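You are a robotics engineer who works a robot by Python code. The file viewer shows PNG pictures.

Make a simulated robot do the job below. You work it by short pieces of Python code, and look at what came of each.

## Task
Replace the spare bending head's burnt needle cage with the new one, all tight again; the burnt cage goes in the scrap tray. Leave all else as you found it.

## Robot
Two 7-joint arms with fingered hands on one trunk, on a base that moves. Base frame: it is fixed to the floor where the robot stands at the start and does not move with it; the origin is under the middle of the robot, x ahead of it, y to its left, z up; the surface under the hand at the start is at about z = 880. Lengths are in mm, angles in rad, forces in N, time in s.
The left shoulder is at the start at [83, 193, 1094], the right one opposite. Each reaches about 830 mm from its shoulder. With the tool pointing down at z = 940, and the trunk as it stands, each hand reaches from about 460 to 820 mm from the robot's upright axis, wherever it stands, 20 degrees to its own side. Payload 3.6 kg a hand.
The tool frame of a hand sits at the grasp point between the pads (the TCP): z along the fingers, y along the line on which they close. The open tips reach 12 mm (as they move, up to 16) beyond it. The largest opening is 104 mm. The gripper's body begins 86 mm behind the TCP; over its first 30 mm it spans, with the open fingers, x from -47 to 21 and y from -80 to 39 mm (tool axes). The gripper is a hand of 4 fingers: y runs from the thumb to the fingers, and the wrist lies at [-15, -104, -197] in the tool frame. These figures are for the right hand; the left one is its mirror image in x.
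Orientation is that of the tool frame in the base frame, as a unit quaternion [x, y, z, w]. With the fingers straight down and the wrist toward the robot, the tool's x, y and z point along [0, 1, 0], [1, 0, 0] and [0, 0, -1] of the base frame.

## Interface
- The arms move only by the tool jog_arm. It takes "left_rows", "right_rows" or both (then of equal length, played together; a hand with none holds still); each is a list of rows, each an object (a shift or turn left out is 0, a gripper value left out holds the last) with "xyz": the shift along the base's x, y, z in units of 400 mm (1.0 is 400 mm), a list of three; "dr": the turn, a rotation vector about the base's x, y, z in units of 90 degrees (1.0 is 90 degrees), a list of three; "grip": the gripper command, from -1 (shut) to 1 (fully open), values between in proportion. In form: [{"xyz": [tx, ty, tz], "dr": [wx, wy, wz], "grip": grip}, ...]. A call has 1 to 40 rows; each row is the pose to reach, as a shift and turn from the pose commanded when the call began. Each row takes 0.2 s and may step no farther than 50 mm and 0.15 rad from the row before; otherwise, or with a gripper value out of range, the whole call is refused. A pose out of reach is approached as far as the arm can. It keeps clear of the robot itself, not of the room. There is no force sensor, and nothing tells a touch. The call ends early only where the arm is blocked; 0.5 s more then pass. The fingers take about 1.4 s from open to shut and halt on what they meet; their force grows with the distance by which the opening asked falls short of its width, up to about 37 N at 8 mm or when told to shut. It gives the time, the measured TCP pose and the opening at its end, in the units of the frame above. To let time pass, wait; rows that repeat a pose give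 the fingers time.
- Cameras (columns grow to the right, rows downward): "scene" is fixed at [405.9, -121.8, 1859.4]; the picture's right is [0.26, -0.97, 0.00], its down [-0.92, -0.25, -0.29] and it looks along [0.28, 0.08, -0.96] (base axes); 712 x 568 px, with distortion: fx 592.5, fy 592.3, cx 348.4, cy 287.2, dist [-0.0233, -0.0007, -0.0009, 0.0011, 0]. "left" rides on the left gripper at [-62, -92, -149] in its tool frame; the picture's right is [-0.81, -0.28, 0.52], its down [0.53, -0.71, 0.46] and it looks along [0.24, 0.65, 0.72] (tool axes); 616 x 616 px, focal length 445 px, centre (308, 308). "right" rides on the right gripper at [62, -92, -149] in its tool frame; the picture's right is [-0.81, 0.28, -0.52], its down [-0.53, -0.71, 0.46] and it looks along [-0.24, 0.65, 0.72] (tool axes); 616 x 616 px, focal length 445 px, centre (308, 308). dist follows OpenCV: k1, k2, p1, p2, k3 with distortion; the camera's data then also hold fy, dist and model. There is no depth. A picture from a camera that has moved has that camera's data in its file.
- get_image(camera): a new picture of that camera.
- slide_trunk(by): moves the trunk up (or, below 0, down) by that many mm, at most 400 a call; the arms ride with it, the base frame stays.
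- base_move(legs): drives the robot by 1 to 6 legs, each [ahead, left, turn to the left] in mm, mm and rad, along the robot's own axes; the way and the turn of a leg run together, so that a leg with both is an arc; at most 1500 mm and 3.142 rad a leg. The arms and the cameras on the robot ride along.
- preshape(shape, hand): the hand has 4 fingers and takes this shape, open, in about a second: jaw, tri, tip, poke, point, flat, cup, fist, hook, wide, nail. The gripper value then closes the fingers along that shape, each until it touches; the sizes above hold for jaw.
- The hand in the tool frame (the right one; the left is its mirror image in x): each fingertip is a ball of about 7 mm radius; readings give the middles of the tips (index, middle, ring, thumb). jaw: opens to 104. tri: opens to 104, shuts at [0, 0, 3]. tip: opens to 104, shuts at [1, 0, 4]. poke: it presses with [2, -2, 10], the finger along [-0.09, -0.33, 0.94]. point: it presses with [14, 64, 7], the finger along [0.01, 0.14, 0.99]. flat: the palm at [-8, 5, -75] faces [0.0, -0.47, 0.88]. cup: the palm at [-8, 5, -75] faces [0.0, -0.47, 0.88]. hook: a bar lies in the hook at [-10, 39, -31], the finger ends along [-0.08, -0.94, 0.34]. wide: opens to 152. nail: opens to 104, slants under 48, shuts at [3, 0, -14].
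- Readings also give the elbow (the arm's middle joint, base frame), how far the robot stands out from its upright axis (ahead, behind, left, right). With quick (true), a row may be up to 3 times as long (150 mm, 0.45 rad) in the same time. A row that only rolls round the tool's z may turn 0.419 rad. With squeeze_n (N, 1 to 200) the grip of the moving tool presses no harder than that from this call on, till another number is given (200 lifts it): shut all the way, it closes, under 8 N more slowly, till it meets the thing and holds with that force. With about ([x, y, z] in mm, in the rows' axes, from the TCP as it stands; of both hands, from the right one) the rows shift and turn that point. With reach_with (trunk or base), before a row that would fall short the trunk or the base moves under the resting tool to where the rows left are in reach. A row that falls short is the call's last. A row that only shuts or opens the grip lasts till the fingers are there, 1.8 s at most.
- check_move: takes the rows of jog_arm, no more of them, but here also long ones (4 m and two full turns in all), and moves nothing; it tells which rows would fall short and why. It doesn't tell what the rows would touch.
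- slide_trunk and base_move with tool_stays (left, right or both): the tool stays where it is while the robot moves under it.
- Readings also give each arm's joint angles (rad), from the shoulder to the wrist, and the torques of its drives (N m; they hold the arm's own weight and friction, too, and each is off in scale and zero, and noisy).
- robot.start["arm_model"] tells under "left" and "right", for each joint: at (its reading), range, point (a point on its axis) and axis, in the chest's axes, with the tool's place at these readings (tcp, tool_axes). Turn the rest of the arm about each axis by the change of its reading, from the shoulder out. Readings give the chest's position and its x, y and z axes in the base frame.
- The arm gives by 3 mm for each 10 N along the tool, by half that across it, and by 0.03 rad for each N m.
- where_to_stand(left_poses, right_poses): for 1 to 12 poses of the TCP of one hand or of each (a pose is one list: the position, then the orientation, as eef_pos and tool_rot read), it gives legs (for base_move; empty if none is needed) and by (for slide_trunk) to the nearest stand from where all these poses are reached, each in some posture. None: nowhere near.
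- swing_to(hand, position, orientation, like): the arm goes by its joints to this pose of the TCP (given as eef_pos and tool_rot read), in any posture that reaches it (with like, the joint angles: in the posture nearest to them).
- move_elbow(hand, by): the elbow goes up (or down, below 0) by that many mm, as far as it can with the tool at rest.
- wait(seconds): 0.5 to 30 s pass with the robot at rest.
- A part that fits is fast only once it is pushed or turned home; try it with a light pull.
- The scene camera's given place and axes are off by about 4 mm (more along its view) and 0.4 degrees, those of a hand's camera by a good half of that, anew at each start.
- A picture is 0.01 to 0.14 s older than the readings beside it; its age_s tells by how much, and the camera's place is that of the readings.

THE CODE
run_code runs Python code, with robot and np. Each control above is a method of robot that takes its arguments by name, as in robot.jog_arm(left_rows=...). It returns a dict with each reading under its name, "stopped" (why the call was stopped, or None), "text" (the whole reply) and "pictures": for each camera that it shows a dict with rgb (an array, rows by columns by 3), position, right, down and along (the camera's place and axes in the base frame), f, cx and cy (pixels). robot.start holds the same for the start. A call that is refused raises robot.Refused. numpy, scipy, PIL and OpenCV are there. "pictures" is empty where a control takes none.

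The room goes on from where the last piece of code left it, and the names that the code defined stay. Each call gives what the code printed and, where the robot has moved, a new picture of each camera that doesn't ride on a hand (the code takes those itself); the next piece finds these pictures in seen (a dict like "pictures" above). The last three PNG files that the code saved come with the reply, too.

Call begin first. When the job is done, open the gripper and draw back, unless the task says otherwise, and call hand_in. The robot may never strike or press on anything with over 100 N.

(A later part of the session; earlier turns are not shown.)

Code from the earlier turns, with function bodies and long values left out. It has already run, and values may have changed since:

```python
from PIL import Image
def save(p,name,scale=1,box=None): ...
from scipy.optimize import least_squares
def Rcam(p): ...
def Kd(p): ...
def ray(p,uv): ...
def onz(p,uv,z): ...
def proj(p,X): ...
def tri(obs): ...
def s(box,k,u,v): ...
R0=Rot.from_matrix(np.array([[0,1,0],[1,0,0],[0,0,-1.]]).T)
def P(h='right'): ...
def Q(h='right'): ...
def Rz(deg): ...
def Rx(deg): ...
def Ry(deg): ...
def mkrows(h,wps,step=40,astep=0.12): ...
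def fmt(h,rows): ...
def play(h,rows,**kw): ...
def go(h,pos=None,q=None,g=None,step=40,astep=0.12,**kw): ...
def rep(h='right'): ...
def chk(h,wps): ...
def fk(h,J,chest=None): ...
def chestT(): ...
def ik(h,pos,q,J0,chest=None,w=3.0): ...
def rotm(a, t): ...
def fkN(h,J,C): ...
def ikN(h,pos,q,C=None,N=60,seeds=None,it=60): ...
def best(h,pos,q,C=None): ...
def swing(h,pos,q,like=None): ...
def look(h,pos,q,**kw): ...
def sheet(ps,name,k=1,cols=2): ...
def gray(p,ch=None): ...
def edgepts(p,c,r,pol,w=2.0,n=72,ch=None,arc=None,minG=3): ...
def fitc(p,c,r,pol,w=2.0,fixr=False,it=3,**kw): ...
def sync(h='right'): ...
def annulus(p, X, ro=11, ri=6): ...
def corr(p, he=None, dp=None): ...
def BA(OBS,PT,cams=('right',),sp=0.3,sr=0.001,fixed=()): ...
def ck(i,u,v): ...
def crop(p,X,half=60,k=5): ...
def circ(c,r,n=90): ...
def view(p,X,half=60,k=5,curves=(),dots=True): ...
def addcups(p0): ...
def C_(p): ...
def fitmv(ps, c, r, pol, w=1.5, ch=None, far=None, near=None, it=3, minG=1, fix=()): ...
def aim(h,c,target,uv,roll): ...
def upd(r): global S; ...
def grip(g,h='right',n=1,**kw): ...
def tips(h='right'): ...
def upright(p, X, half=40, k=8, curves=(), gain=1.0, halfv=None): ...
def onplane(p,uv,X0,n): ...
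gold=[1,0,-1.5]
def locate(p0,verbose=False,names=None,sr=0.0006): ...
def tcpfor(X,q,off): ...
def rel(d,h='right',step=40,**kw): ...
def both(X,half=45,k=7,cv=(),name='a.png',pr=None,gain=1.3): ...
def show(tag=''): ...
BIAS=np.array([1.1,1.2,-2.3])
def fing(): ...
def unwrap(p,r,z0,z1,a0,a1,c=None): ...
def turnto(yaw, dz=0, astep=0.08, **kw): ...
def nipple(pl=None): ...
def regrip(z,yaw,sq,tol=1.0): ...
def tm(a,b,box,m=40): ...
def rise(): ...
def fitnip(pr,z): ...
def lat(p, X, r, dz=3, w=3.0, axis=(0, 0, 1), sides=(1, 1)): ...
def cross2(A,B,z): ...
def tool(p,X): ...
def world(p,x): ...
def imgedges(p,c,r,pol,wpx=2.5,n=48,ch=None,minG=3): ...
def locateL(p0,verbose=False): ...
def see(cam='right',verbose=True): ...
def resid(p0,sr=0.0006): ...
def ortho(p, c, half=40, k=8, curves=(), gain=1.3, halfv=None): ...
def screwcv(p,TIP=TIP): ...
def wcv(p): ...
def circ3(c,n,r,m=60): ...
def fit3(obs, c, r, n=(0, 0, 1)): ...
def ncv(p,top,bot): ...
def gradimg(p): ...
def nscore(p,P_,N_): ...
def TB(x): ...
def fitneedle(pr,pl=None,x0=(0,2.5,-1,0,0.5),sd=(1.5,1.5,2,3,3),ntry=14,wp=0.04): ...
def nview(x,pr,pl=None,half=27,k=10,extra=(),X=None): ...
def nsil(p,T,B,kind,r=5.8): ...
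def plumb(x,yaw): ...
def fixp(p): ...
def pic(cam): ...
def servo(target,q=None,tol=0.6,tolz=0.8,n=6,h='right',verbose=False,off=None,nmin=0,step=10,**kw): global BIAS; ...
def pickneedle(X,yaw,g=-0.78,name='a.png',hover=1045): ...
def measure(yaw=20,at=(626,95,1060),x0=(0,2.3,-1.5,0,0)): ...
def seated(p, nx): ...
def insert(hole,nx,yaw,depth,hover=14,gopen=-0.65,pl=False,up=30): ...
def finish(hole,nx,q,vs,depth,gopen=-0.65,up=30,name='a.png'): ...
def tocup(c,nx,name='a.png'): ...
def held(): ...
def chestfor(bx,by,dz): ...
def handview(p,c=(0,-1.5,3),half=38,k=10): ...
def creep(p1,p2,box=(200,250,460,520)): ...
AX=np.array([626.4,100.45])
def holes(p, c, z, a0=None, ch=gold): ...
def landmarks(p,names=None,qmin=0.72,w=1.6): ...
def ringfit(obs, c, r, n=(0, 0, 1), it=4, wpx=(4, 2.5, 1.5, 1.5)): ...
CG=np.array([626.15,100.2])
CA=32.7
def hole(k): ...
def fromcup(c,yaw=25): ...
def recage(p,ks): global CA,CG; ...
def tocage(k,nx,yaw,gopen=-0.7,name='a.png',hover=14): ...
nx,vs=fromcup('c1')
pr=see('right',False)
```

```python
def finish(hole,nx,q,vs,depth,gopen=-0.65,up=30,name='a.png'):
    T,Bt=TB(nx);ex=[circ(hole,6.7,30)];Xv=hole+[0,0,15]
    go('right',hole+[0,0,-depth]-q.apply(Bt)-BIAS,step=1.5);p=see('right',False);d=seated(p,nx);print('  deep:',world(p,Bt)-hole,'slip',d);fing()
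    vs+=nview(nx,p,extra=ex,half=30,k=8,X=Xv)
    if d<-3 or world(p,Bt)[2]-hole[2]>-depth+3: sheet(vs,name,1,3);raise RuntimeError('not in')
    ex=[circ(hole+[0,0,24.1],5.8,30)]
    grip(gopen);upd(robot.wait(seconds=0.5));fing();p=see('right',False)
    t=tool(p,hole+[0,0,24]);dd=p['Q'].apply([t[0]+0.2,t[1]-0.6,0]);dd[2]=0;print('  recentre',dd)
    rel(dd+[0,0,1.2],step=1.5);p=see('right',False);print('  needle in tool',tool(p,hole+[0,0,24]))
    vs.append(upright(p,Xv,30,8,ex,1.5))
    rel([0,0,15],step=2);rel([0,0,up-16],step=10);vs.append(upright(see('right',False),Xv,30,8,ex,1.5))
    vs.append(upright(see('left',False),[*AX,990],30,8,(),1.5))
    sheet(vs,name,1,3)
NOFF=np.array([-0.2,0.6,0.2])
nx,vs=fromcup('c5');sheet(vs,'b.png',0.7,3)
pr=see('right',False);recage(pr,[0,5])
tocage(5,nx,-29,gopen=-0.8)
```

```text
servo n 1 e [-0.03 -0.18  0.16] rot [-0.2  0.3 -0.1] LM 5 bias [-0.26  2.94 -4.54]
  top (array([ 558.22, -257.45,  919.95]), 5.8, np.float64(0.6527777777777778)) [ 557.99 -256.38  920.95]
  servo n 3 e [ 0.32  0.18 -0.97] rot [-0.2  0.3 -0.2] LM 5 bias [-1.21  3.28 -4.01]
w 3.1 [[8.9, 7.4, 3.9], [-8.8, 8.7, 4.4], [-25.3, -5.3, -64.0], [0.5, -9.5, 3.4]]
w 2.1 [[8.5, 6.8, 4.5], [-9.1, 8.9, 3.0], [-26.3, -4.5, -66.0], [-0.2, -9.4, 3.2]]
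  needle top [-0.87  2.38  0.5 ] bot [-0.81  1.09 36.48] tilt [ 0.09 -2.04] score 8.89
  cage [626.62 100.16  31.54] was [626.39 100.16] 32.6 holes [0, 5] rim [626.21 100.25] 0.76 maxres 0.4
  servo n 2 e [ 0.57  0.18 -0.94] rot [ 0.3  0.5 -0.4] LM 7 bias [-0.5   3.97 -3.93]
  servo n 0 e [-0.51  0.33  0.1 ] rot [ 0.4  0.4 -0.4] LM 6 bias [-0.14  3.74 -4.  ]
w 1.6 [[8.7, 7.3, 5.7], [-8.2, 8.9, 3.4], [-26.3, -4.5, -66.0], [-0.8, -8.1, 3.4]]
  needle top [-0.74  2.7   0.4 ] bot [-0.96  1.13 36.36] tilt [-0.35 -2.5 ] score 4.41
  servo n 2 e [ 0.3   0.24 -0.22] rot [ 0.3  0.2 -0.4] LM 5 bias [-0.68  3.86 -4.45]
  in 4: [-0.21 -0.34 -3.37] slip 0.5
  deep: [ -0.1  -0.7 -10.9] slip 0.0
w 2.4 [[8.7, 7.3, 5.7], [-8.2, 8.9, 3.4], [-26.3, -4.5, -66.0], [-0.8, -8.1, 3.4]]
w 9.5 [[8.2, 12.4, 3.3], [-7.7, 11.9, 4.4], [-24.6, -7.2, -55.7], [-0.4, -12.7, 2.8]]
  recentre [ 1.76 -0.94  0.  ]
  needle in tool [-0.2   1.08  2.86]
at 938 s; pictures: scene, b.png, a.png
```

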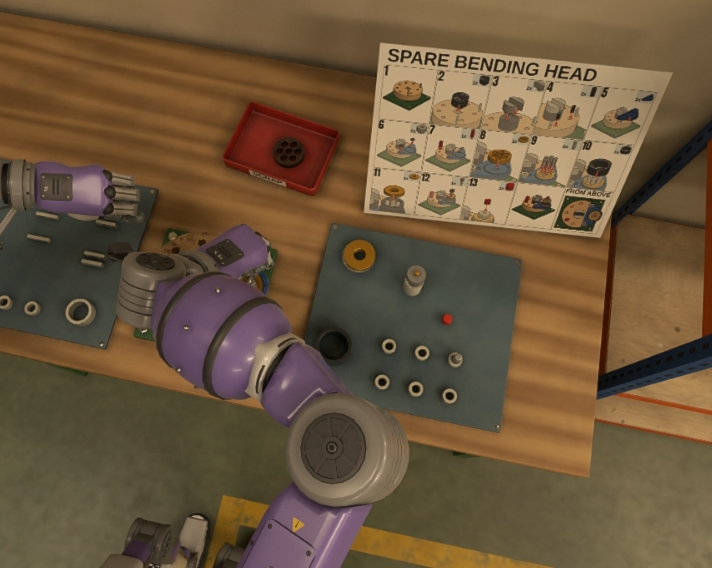

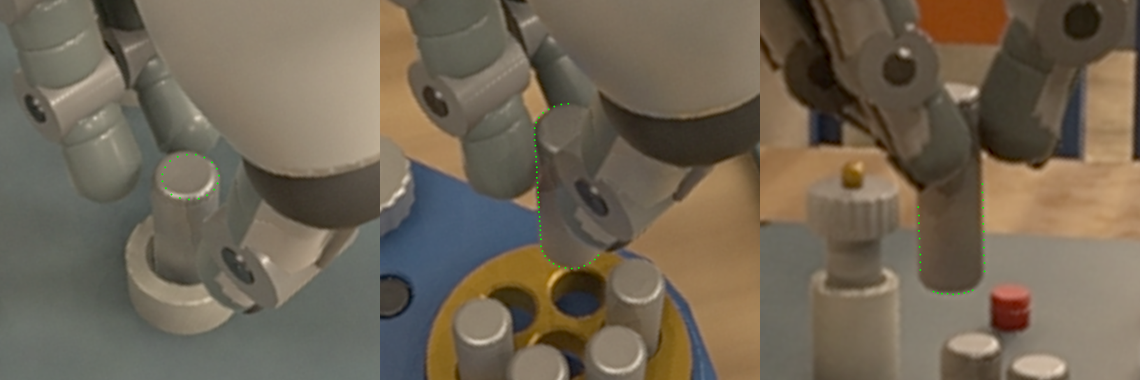

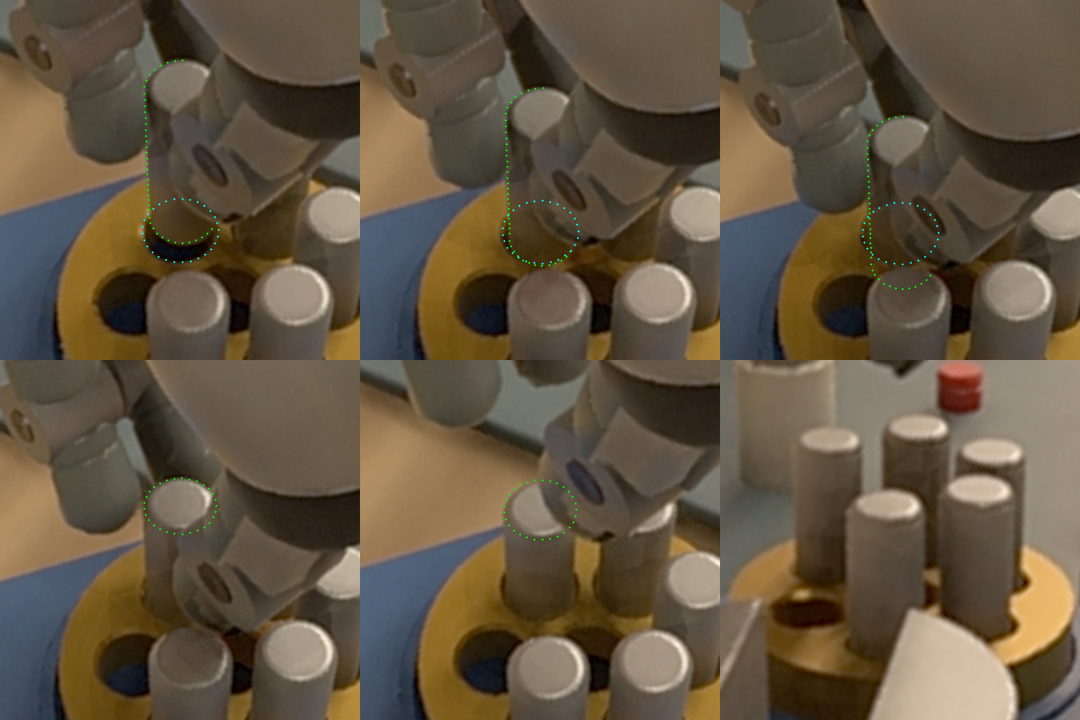

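```python
import inspect
print(P(),Q(),CG,CA,NOFF)
```

```text
[ 639.5   92.5 1034.9] Rotation.from_matrix(array([[ 0.48,  0.88,  0.05],
                            [ 0.88, -0.48, -0.02],
                            [ 0.  ,  0.05, -1.  ]])) [626.62 100.16] 31.535243972975973 [-0.2  0.6  0.2]
at 938 s; pictures: none, as the robot has not moved
```

```python
NOFF=np.array([-0.2,0.6,0.2]); nx,vs=fromcup('c2'); pr=see('right',False); recage(pr,[0]); sheet(vs,'b.png')
print(nx)
```

```text
servo n 1 e [-0.96  0.3  -1.03] rot [-0.2  0.4 -0.2] LM 5 bias [-0.49  1.89 -3.26]
  top (array([ 617.55, -254.1 ,  919.85]), 5.8, np.float64(0.5138888888888888)) [ 618.13 -252.58  920.85]
  servo n 0 e [-0.   -0.35  0.24] rot [-0.1  0.4 -0.1] LM 4 bias [-0.49  2.14 -3.43]
w 1.1 [[7.5, 6.4, 3.8], [-9.4, 8.5, 4.8], [-24.9, -5.1, -63.9], [0.8, -10.7, 3.2]]
w 1.5 [[7.5, 6.4, 3.8], [-9.4, 8.5, 4.8], [-25.6, -5.2, -64.8], [0.3, -9.6, 3.5]]
  needle top [-1.27  1.68 -0.35] bot [-0.05  0.3  35.6 ] tilt [ 1.94 -2.19] score 8.91
  cage [626.34 100.39  33.39] was [626.62 100.16] 31.5 holes [0] rim [626.2  100.31] 0.72 maxres 0.14
[-1.27  1.68 -0.35 -0.05  0.3 ]
at 955 s; pictures: scene, b.png
```

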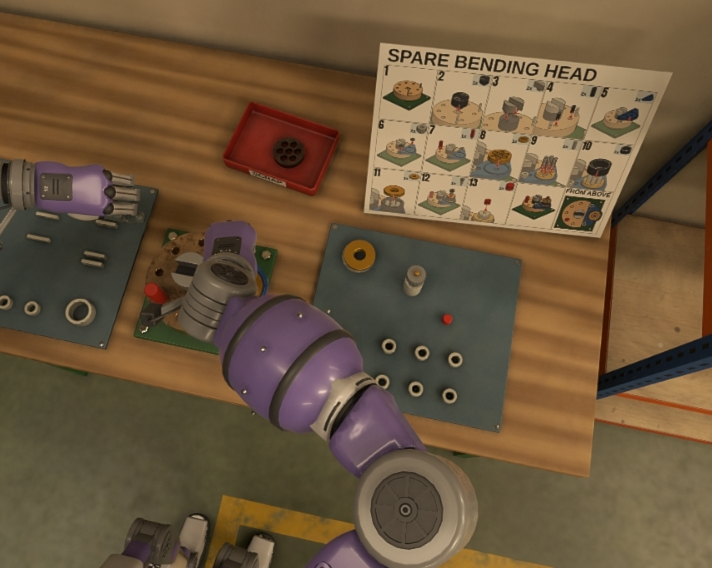

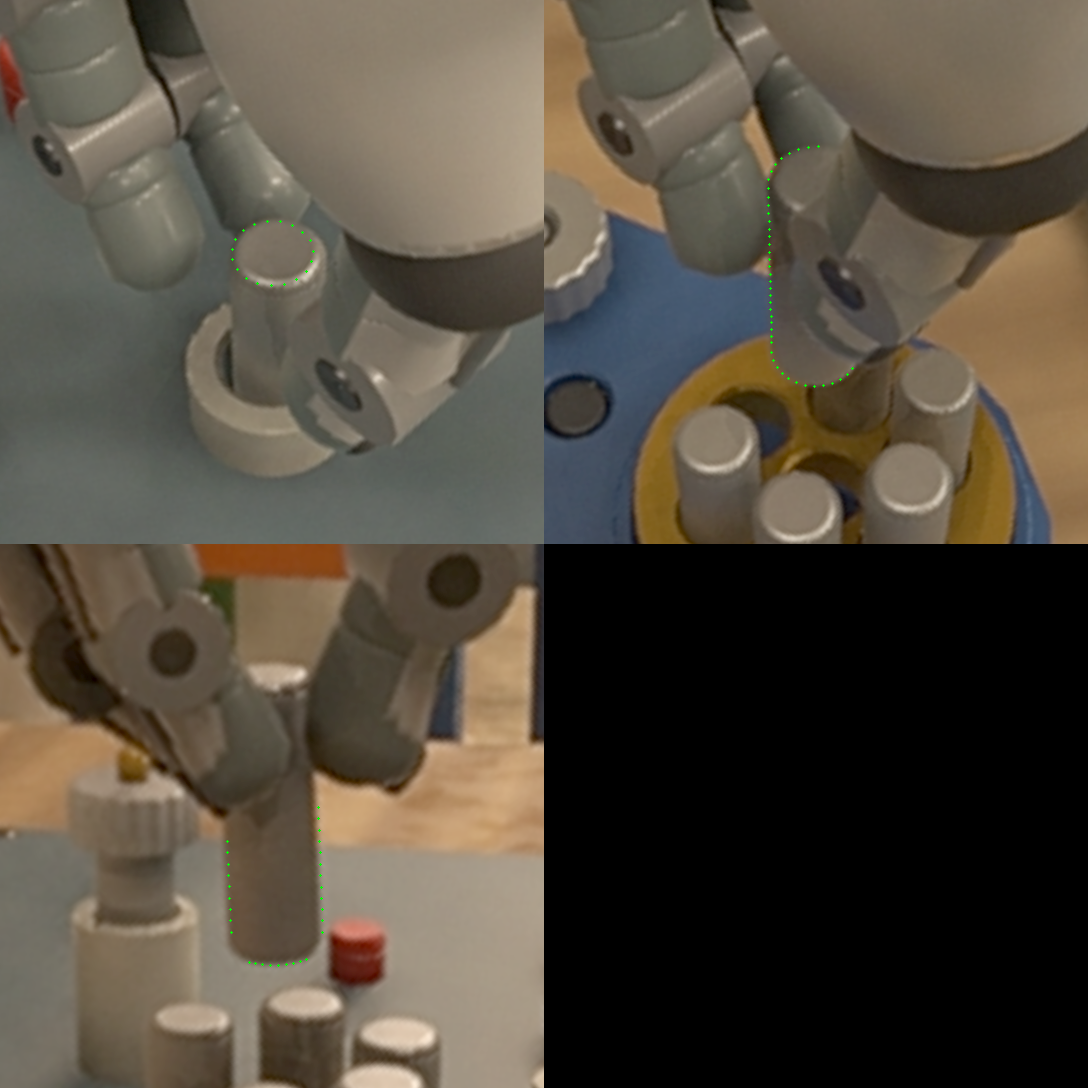

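```python
tocage(0,nx,33,gopen=-0.8)
```

```text
servo n 1 e [ 0.33 -0.41  0.51] rot [-0.3  0.4 -0.2] LM 4 bias [-0.39  4.35 -4.76]
  servo n 0 e [-0.31  0.49  0.47] rot [-0.4  0.4 -0.2] LM 3 bias [-0.17  4.   -5.1 ]
w 1.4 [[7.8, 5.5, 4.0], [-8.4, 9.8, 5.4], [-26.5, -4.1, -65.7], [0.3, -9.6, 3.5]]
  needle top [-1.49  1.49 -0.26] bot [ 0.38 -0.25 35.65] tilt [ 2.97 -2.77] score 3.84
  servo n 1 e [ 0.01  0.25 -0.68] rot [-0.2  0.6 -0.1] LM 3 bias [ 0.96  4.   -5.57]
  in 4: [-0.71 -0.38 -3.64] slip 0.0
  deep: [ -1.25  -0.55 -10.26] slip 0.5
w 2.3 [[9.1, 5.6, 3.2], [-8.4, 9.2, 5.3], [-26.5, -4.1, -65.7], [0.2, -10.1, 2.5]]
w 10.1 [[9.1, 11.1, 3.5], [-8.4, 13.4, 3.9], [-25.0, -4.9, -64.7], [0.0, -13.6, 3.1]]
  recentre [2.91 0.26 0.  ]
  needle in tool [-0.28 -0.19  2.88]
at 969 s; pictures: scene, a.png
```

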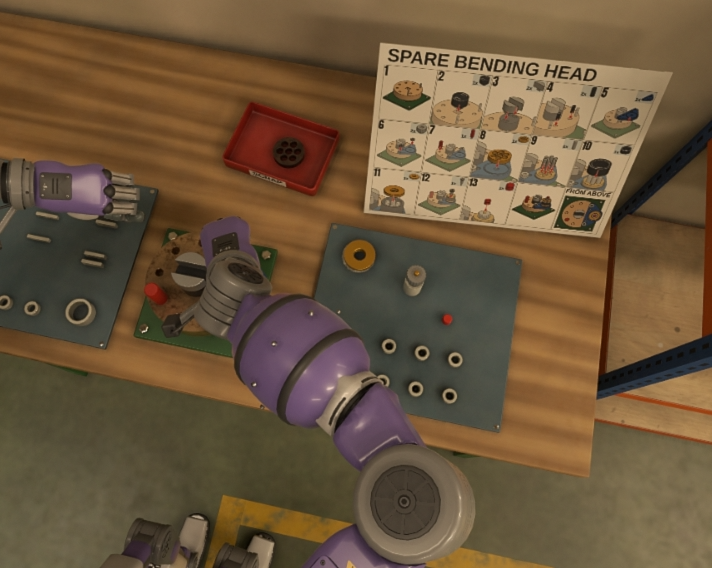

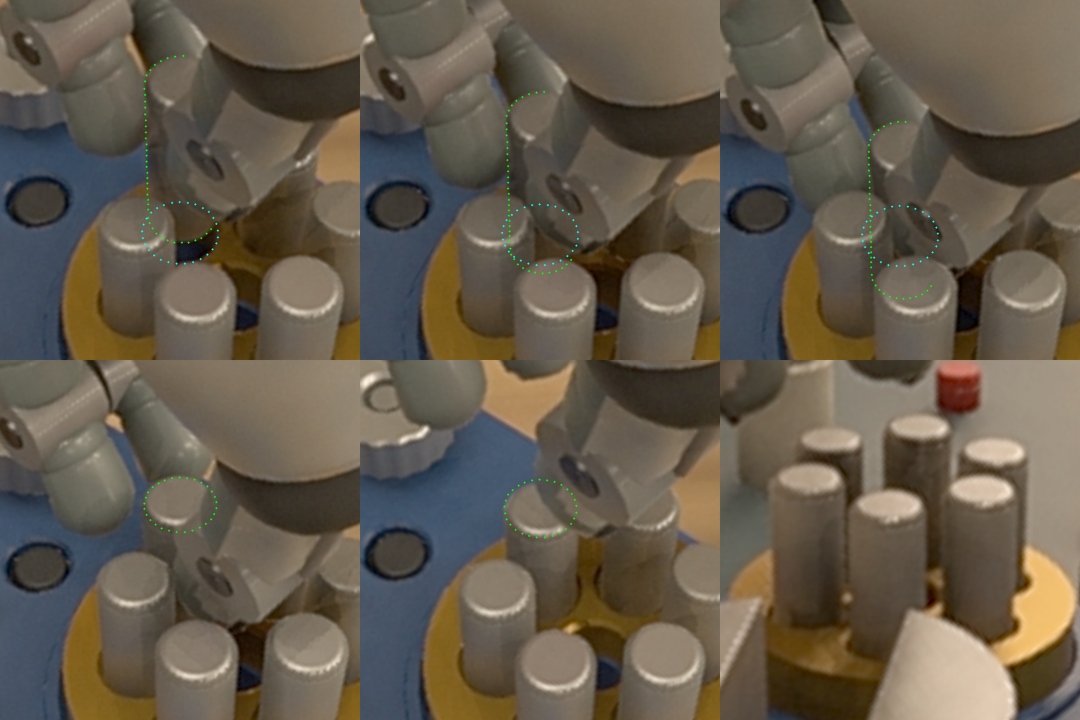

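```python
go('right',[610,70,1065],Rz(15)*R0,step=15,astep=0.1)
pr=see('right',False);pl=see('left',False)
TOPS=[]
for k in range(6):
    c=hole(k)+[0,0,24.1]
    try:
        r=fitmv([pr,pl],c-[0,0,1],5.8,0)
        print(k,r)
    except Exception as e: print(k,e)
cv=[circ(hole(k)+[0,0,24.1],5,20) for k in range(6)]
X=np.r_[AX,992]
sheet([upright(pr,X,40,7,cv,1.5),upright(pl,X,40,7,cv,1.5)],'a.png')
```

```text
0 (array([ 640.17,  109.03, 1002.95,    5.38]), 0.73)
1 (array([ 624.78,  116.14, 1003.41,    5.32]), 0.74)
2 (array([ 611.96,  107.21, 1003.19,    5.32]), 0.75)
3 (array([ 613.18,   90.92, 1002.85,    5.38]), 0.77)
4 (array([ 627.79,   83.37, 1002.78,    5.35]), 0.81)
5 (array([ 641.29,   92.42, 1002.6 ,    5.35]), 0.8)
at 971 s; pictures: scene, a.png
```

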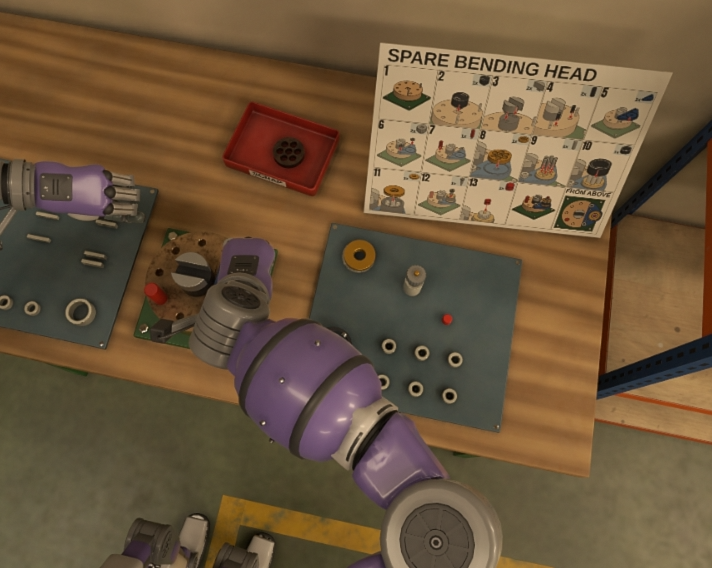

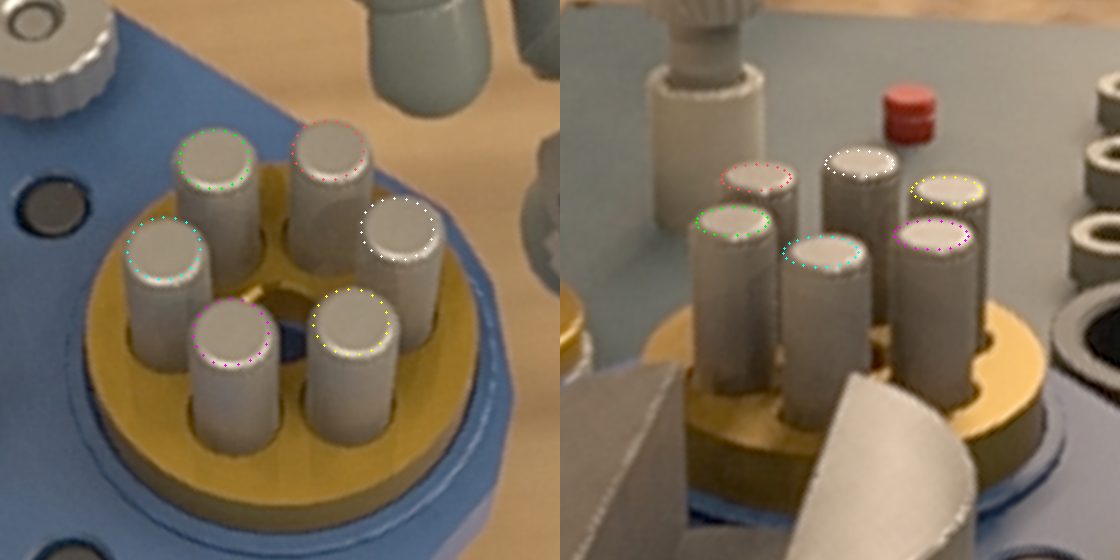

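```python
q=Rz(15)*R0
RC=np.array([585.4,-54.4,913.0])
go('right',[585,-54,1050],q,g=0.5,step=25)
go('right',[585,-54,965],q,step=25)
ROFF=np.array([-0.3,-1.8,-4.5])
p=servo(RC+[0,0,35],q,off=ROFF,tol=1.2,tolz=1.5,step=15)
f=fitc(p,RC,29.7,0,2,fixr=True);print(f)
f2=fitc(p,RC,23.2,0,2,fixr=True);print(f2)
fing()
sheet([upright(p,RC,60,7,[circ(RC,29.7),circ(RC,23.2)],1.5)],'a.png')
```

```text
servo n 1 e [ 0.77 -0.47 -0.36] rot [-0.2  0.3 -0.3] LM 2 bias [-0.47  3.55 -4.36]
(array([585.2 , -54.52, 913.  ]), 29.7, np.float64(0.6111111111111112))
(array([584.08, -54.51, 913.  ]), 23.2, np.float64(0.6944444444444444))
w 77.5 [[8.6, 45.6, 4.1], [-7.4, 45.9, 3.5], [-24.7, -7.5, -54.7], [-0.1, -47.5, 3.1]]
at 975 s; pictures: scene, a.png
```

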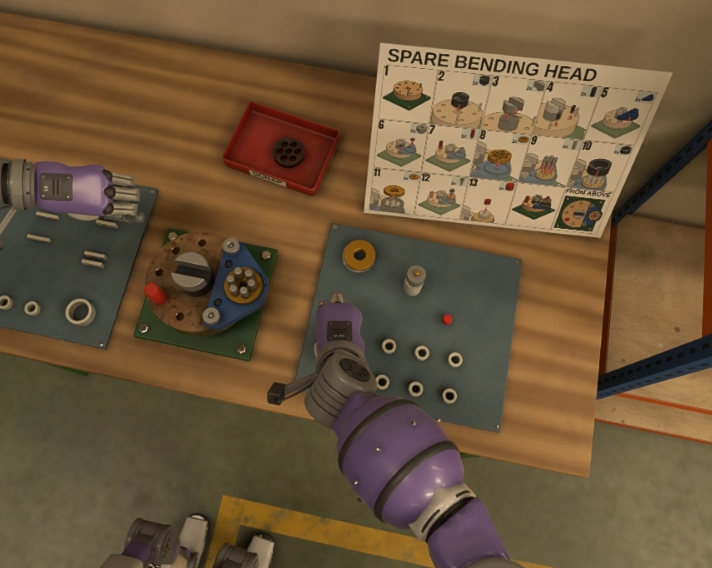

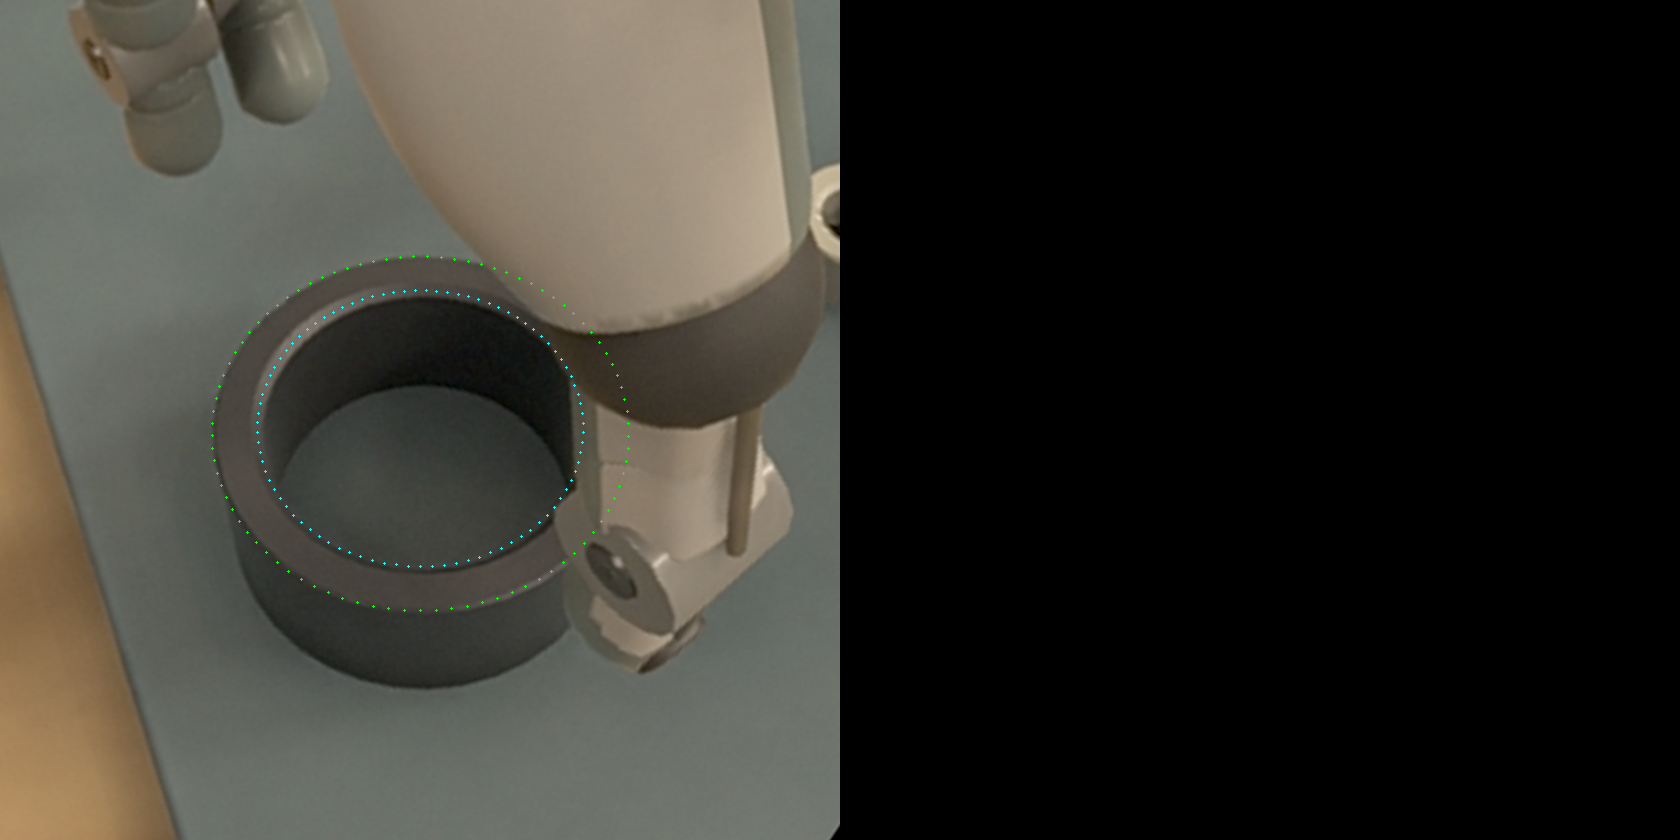

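```python
RC=np.array([585.2,-54.5,913.0])
p=servo(RC,q,off=ROFF,tol=0.8,tolz=0.8,step=8,n=4)
f=fitc(p,RC,29.7,0,2,fixr=True);print(f, tool(p,f[0]))
v0=upright(p,RC,55,5,[circ(f[0],29.7)],1.5)
assert np.linalg.norm(tool(p,f[0])-ROFF)<2
grip(-1,squeeze_n=15);upd(robot.wait(seconds=1.2));fing()
p1=see('right',False)
rel([0,0,12],step=2.5);upd(robot.wait(seconds=1.0));fing()
p2=see('right',False);print('creep',creep(p1,p2))
upd(robot.wait(seconds=2.0));p3=see('right',False);print('creep',creep(p2,p3))
X=world(p3,tool(p,f[0]))
sheet([v0,upright(p3,X,55,5,[circ(X,29.7)],1.5)],'a.png')
```

```text
servo n 1 e [-0.17  0.46  0.21] rot [-0.2  0.3 -0.5] LM 2 bias [-1.14  3.47 -4.25]
(array([584.82, -54.12, 913.  ]), 29.7, np.float64(0.4027777777777778)) [ 0.66 -2.1  -4.71]
w 51.8 [[9.1, 30.6, 3.7], [-9.9, 29.6, 3.5], [-24.8, -6.0, -63.8], [-0.2, -38.8, 2.6]]
w 51.7 [[9.1, 30.6, 3.7], [-8.3, 29.7, 3.5], [-25.3, -5.9, -64.6], [-0.2, -38.8, 2.6]]
creep (array([0.1, 0. ]), 0.77)
creep (array([0., 0.]), 1.0)
at 984 s; pictures: scene, a.png
```

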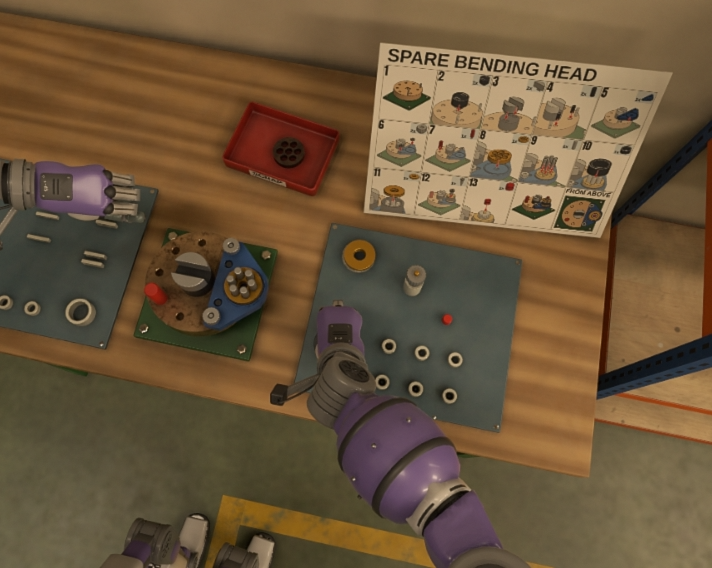

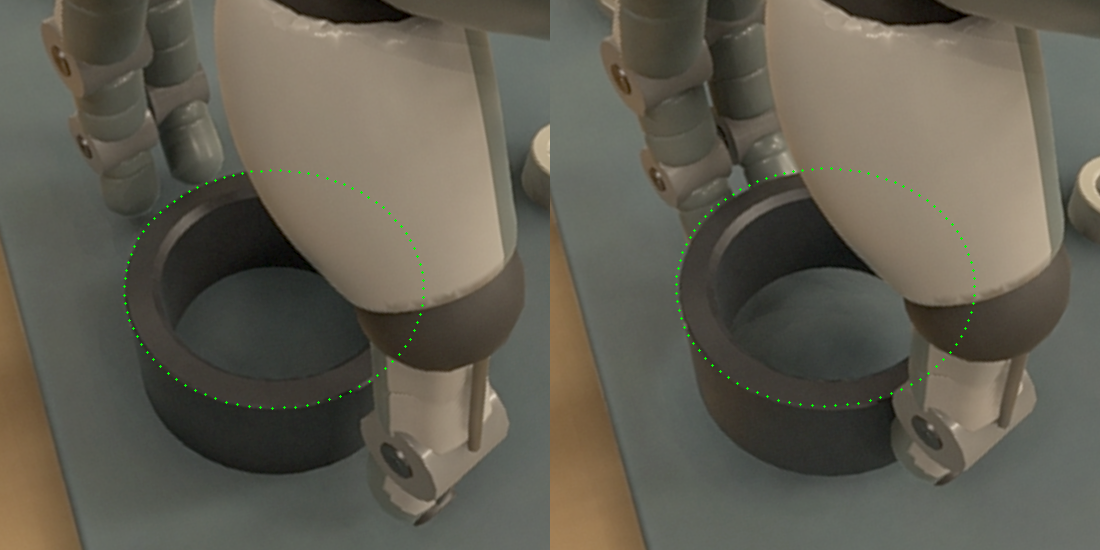

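```python
RO=tool(p,f[0])
go('right',[587,-55,1055],q,step=15)
go('right',[*(AX-BIAS[:2]-q.apply(RO)[:2]),1055],q,step=15);fing()
def rollfit(RO,n0=None,name=None):
    pr=see('right',False);pl=see('left',False)
    c=world(pr,RO)
    c,nn,cv=ringfit([(pr,0,29.7,(-150,10),None),(pr,27.6,29.7,(-70,20),None),(pl,0,29.7,(-40,40),None),(pl,27.6,29.7,(-70,70),None)],c,29.7,n=(0,0,1) if n0 is None else n0)
    vs=[upright(pr,c-[0,0,20],55,5,cv[0],1.6),upright(pl,c-[0,0,20],55,5,cv[1],1.6)]
    return c,nn,pr,pl,vs
c,nn,pr,pl,vs=rollfit(RO);print(tool(pr,c));sheet(vs,'a.png')
```

```text
w 50.9 [[9.0, 30.2, 4.4], [-8.9, 29.7, 3.2], [-25.0, -4.3, -64.5], [0.5, -39.4, 3.2]]
  ringfit [ 626.38   99.34 1056.67] tilt [-0.32  0.53] inl 0.96 159
[ 0.9  -3.74 -5.25]
at 989 s; pictures: scene, a.png
```

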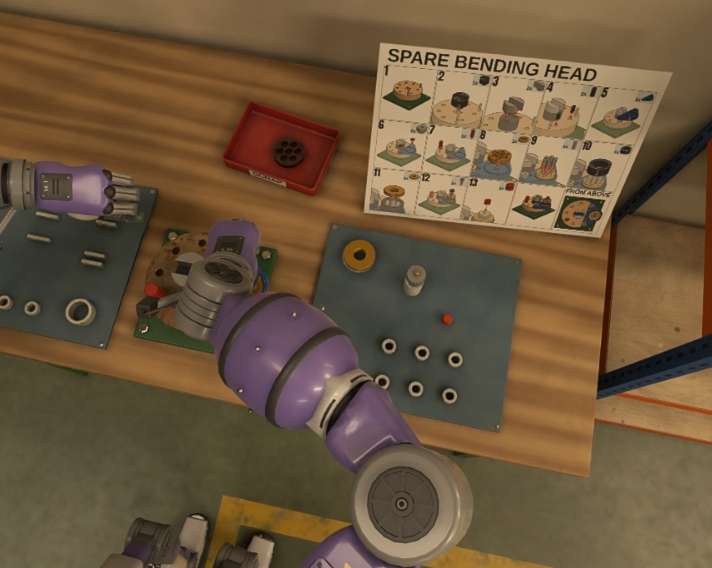

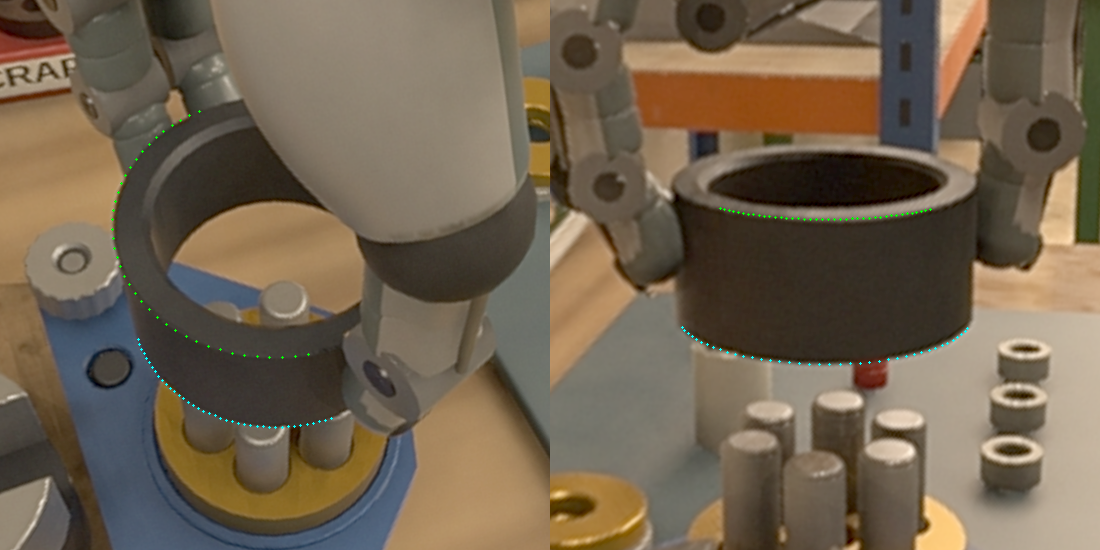

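```python
RO=tool(pr,c);RB=tool(pr,c-28*nn)
NC=np.array([626.45,100.1])
p=servo([*NC,1007],q,off=RB,tol=0.45,tolz=1.0,step=6,n=5)
c,nn,pr,pl,vs=rollfit(RO);print(tool(pr,c),'bottom',c-28*nn);sheet(vs,'a.png')
```

```text
servo n 0 e [-0.42 -0.09 -0.12] rot [-0.1  0.2 -0.4] LM 4 bias [-0.84  3.54 -4.17]
  ringfit [ 627.02  100.06 1034.88] tilt [-0.43  0.41] inl 0.94 152
[ 0.45 -3.56 -5.  ] bottom [ 627.23   99.86 1006.88]
at 990 s; pictures: scene, a.png
```

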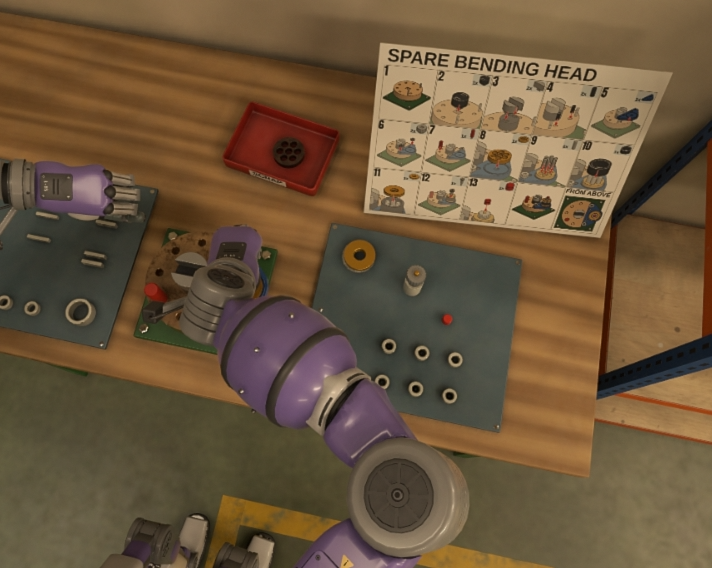

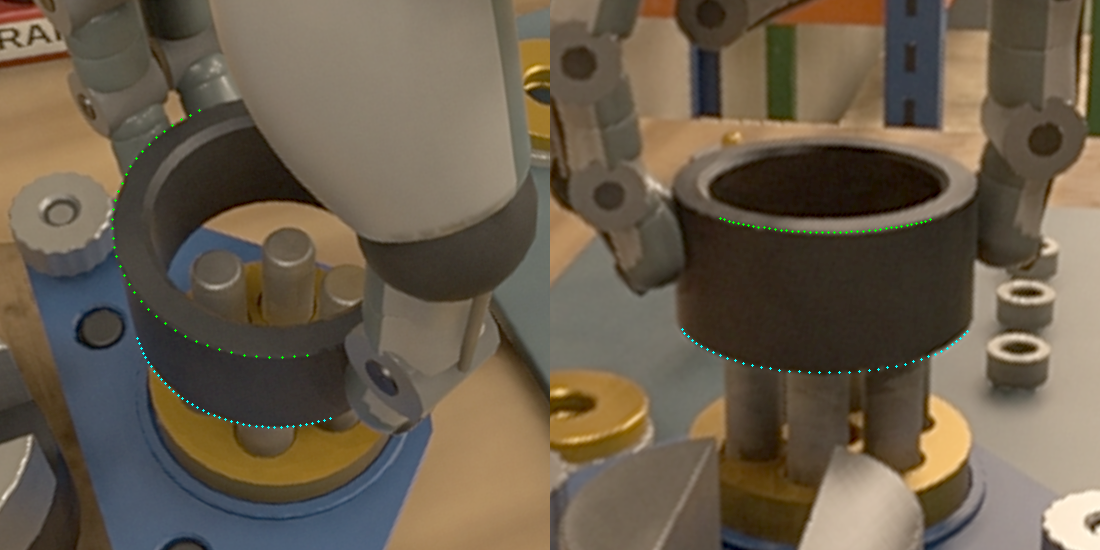

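```python
RO=tool(pr,c);RB=tool(pr,c-28*nn)
rel([-0.7,0.25,-1.5],step=1.5)
rel([0,0,-7],step=1.2)
p0=pr
c,nn,pr,pl,vs=rollfit(RO);print(tool(pr,c),'bottom',c-28*nn,creep(p0,pr));fing();sheet(vs,'a.png')
```

```text
ringfit [ 626.01  100.6  1026.72] tilt [-0.42  0.49] inl 0.96 159
[ 0.47 -3.57 -5.07] bottom [626.22 100.36 998.72] (array([ 0. , -0.1]), 0.74)
w 50.9 [[8.5, 28.4, 4.2], [-8.9, 29.7, 3.2], [-25.0, -4.3, -64.5], [-1.1, -39.2, 3.1]]
at 992 s; pictures: scene, a.png
```

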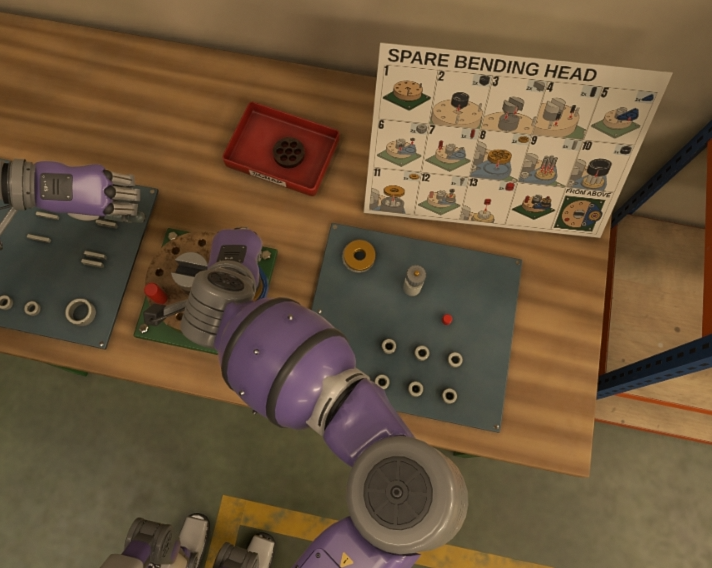

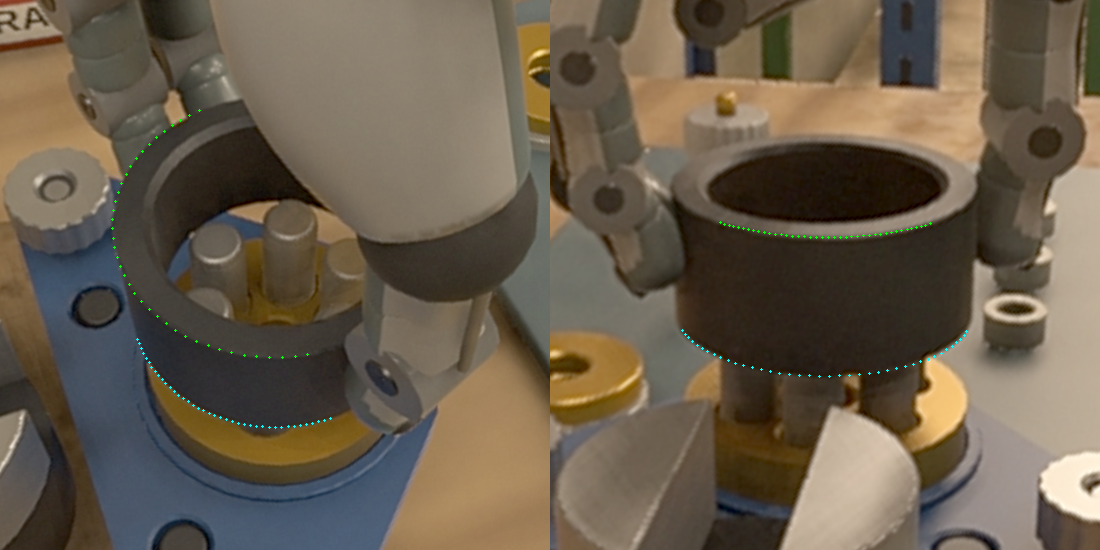

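```python
rel([0.3,-0.2,-10],step=2)
c,nn,pr,pl,vs=rollfit(RO);print(tool(pr,c),'bottom',c-28*nn)
b=c-28*nn
rel([*(np.clip(NC-b[:2],-0.6,0.6)),979.4-b[2]],step=1.5)
c,nn,pr,pl,vs=rollfit(RO);print(tool(pr,c),'bottom',c-28*nn);fing();sheet(vs,'a.png')
```

```text
ringfit [ 626.97  100.4  1016.08] tilt [-0.44  0.47] inl 0.9 149
[ 0.45 -3.42 -4.82] bottom [627.18 100.17 988.09]
  ringfit [ 626.49  100.02 1007.69] tilt [-0.45  0.16] inl 0.85 154
[ 0.46 -3.69 -5.21] bottom [626.71  99.94 979.69]
w 50.9 [[8.5, 28.4, 4.2], [-8.9, 29.7, 3.2], [-25.0, -4.3, -64.5], [-1.1, -39.2, 3.1]]
at 995 s; pictures: scene, a.png
```

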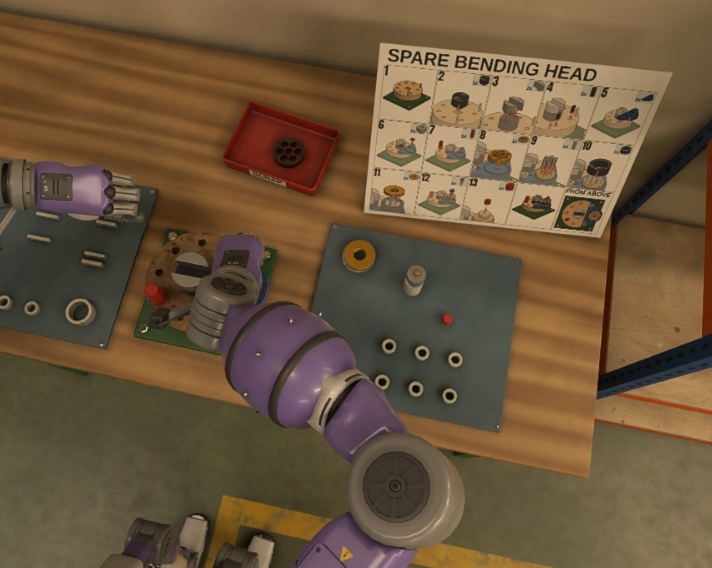

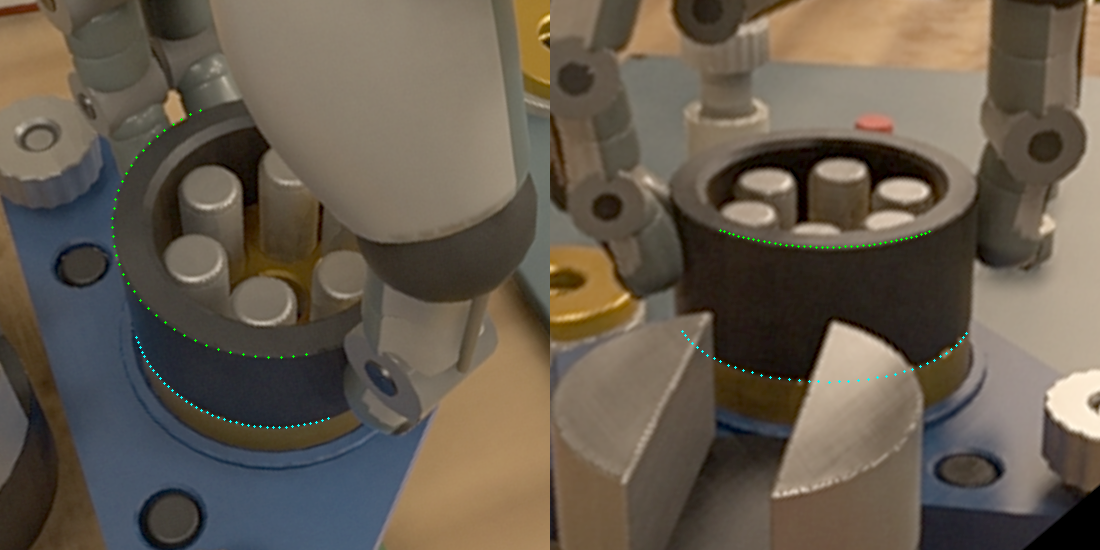

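```python
grip(0.5);upd(robot.wait(seconds=0.5));fing()
rel([0,0,20],step=5)
go('right',[615,80,1060],step=15)
pr=see('right',False);pl=see('left',False)
c,nn,cv=ringfit([(pr,0,29.7,(-170,170),None),(pl,0,29.7,(-40,40),None),(pl,0,29.7,(140,220),None)],np.r_[NC,1007.8],29.7)
RT=c.copy()
sheet([upright(pr,c-[0,0,15],50,5.5,cv[0],1.6),upright(pl,c-[0,0,15],50,5.5,cv[1],1.6)],'a.png')
for yaw in(-30,-15,0,15,25):
    print(yaw,chk('right',[([752,-54,1000],Rz(yaw)*R0),([753,-58,906],Rz(yaw)*R0)]))
```

```text
w 79.2 [[8.5, 45.8, 4.9], [-9.0, 45.7, 4.2], [-24.5, -7.4, -54.8], [0.1, -47.1, 3.3]]
  ringfit [ 626.96   99.91 1006.48] tilt [-0.73 -1.9 ] inl 0.79 117
-30 every row is in reach
right fingertips at the last pose, as now bent (base frame): [[797.0, -70.0, 899.0], [788.0, -86.0, 899.0], [733.0, -73.0, 957.0], [711.0, -32.0, 899.0]]
-15 every row is in reach
right fingertips at the last pose, as now bent (base frame): [[799.0, -58.0, 899.0], [794.0, -75.0, 899.0], [739.0, -77.0, 957.0], [707.0, -43.0, 899.0]]
0 every row is in reach
right fingertips at the last pose, as now bent (base frame): [[798.0, -46.0, 899.0], [798.0, -64.0, 899.0], [745.0, -80.0, 957.0], [705.0, -55.0, 899.0]]
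15 every row is in reach
right fingertips at the last pose, as now bent (base frame): [[794.0, -34.0, 899.0], [799.0, -51.0, 899.0], [752.0, -81.0, 957.0], [707.0, -67.0, 899.0]]
25 every row is in reach
right fingertips at the last pose, as now bent (base frame): [[790.0, -27.0, 899.0], [798.0, -43.0, 899.0], [756.0, -81.0, 957.0], [710.0, -75.0, 899.0]]
at 1000 s; pictures: scene, a.png
```

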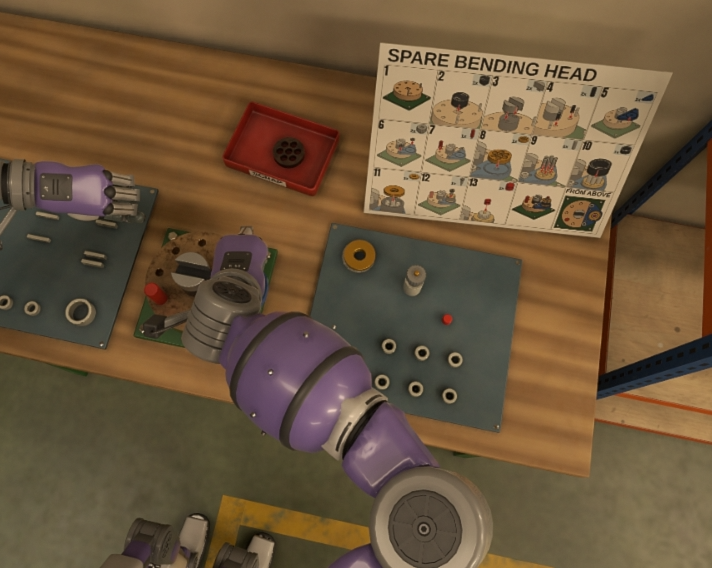

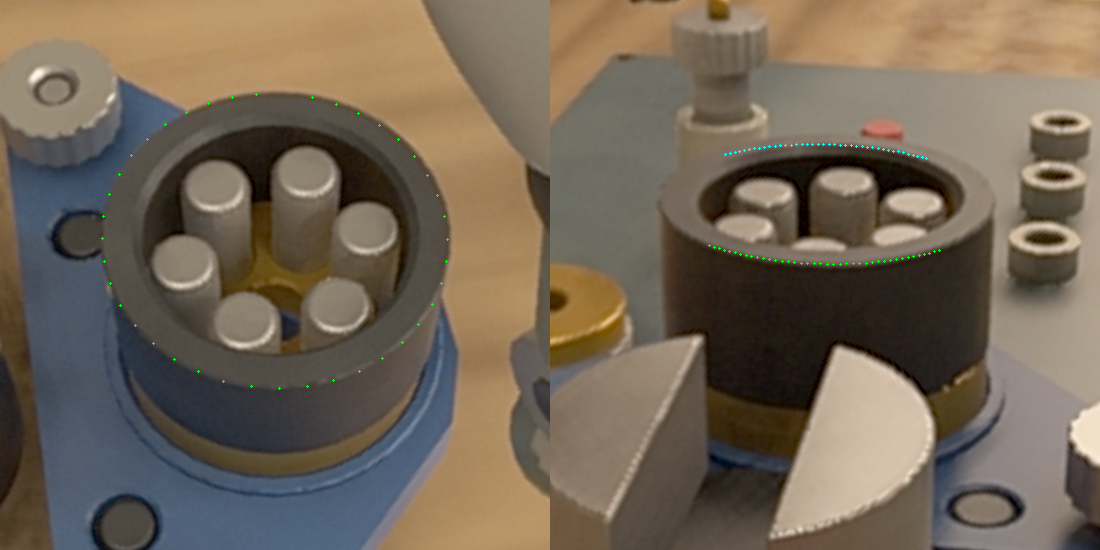

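```python
f=fitc(pr,np.r_[NC,1007.5],29.7,0,1.5,fixr=True);print('roller',f);RT=f[0].copy()
q=Rz(-10)*R0
WC=np.array([752.3,-54,899.2]);WOFF=np.array([-0.3,-1.8,2.4])
go('right',[690,0,1060],q,g=0.37,step=25,astep=0.1)
go('right',[752,-56,985],q,step=25)
p=servo(WC+[0,0,35],q,off=WOFF,tol=1.2,tolz=1.5,step=15);print(p['L'])
f=fitc(p,WC,27.2,0,2.5,fixr=True,ch=gold);print(f)
f2=fitc(p,WC,10.5,0,2.5,ch=gold);print(f2)
pl=see('left',False)
sheet([upright(p,WC,55,5,[circ(WC,27.2),circ(WC,10.5)],1.5),upright(pl,WC,55,5,[circ(WC,27.2)],1.5)],'a.png');fing()
```

```text
roller (array([ 626.64,   99.81, 1007.5 ]), 29.7, np.float64(0.7222222222222222))
  servo n 3 e [-0.36  0.03  1.12] rot [ 0.1  0.3 -0.2] LM 0 bias [-2.    2.55 -3.49]
[]
(array([750.18, -54.77, 899.2 ]), 27.2, np.float64(0.4444444444444444))
(array([750.18, -54.79, 899.2 ]), np.float64(9.90182324737749), np.float64(0.6527777777777778))
w 72.5 [[8.8, 43.3, 3.2], [-9.0, 42.9, 4.7], [-24.5, -7.4, -54.8], [0.7, -42.9, 3.4]]
at 1005 s; pictures: scene, a.png
```

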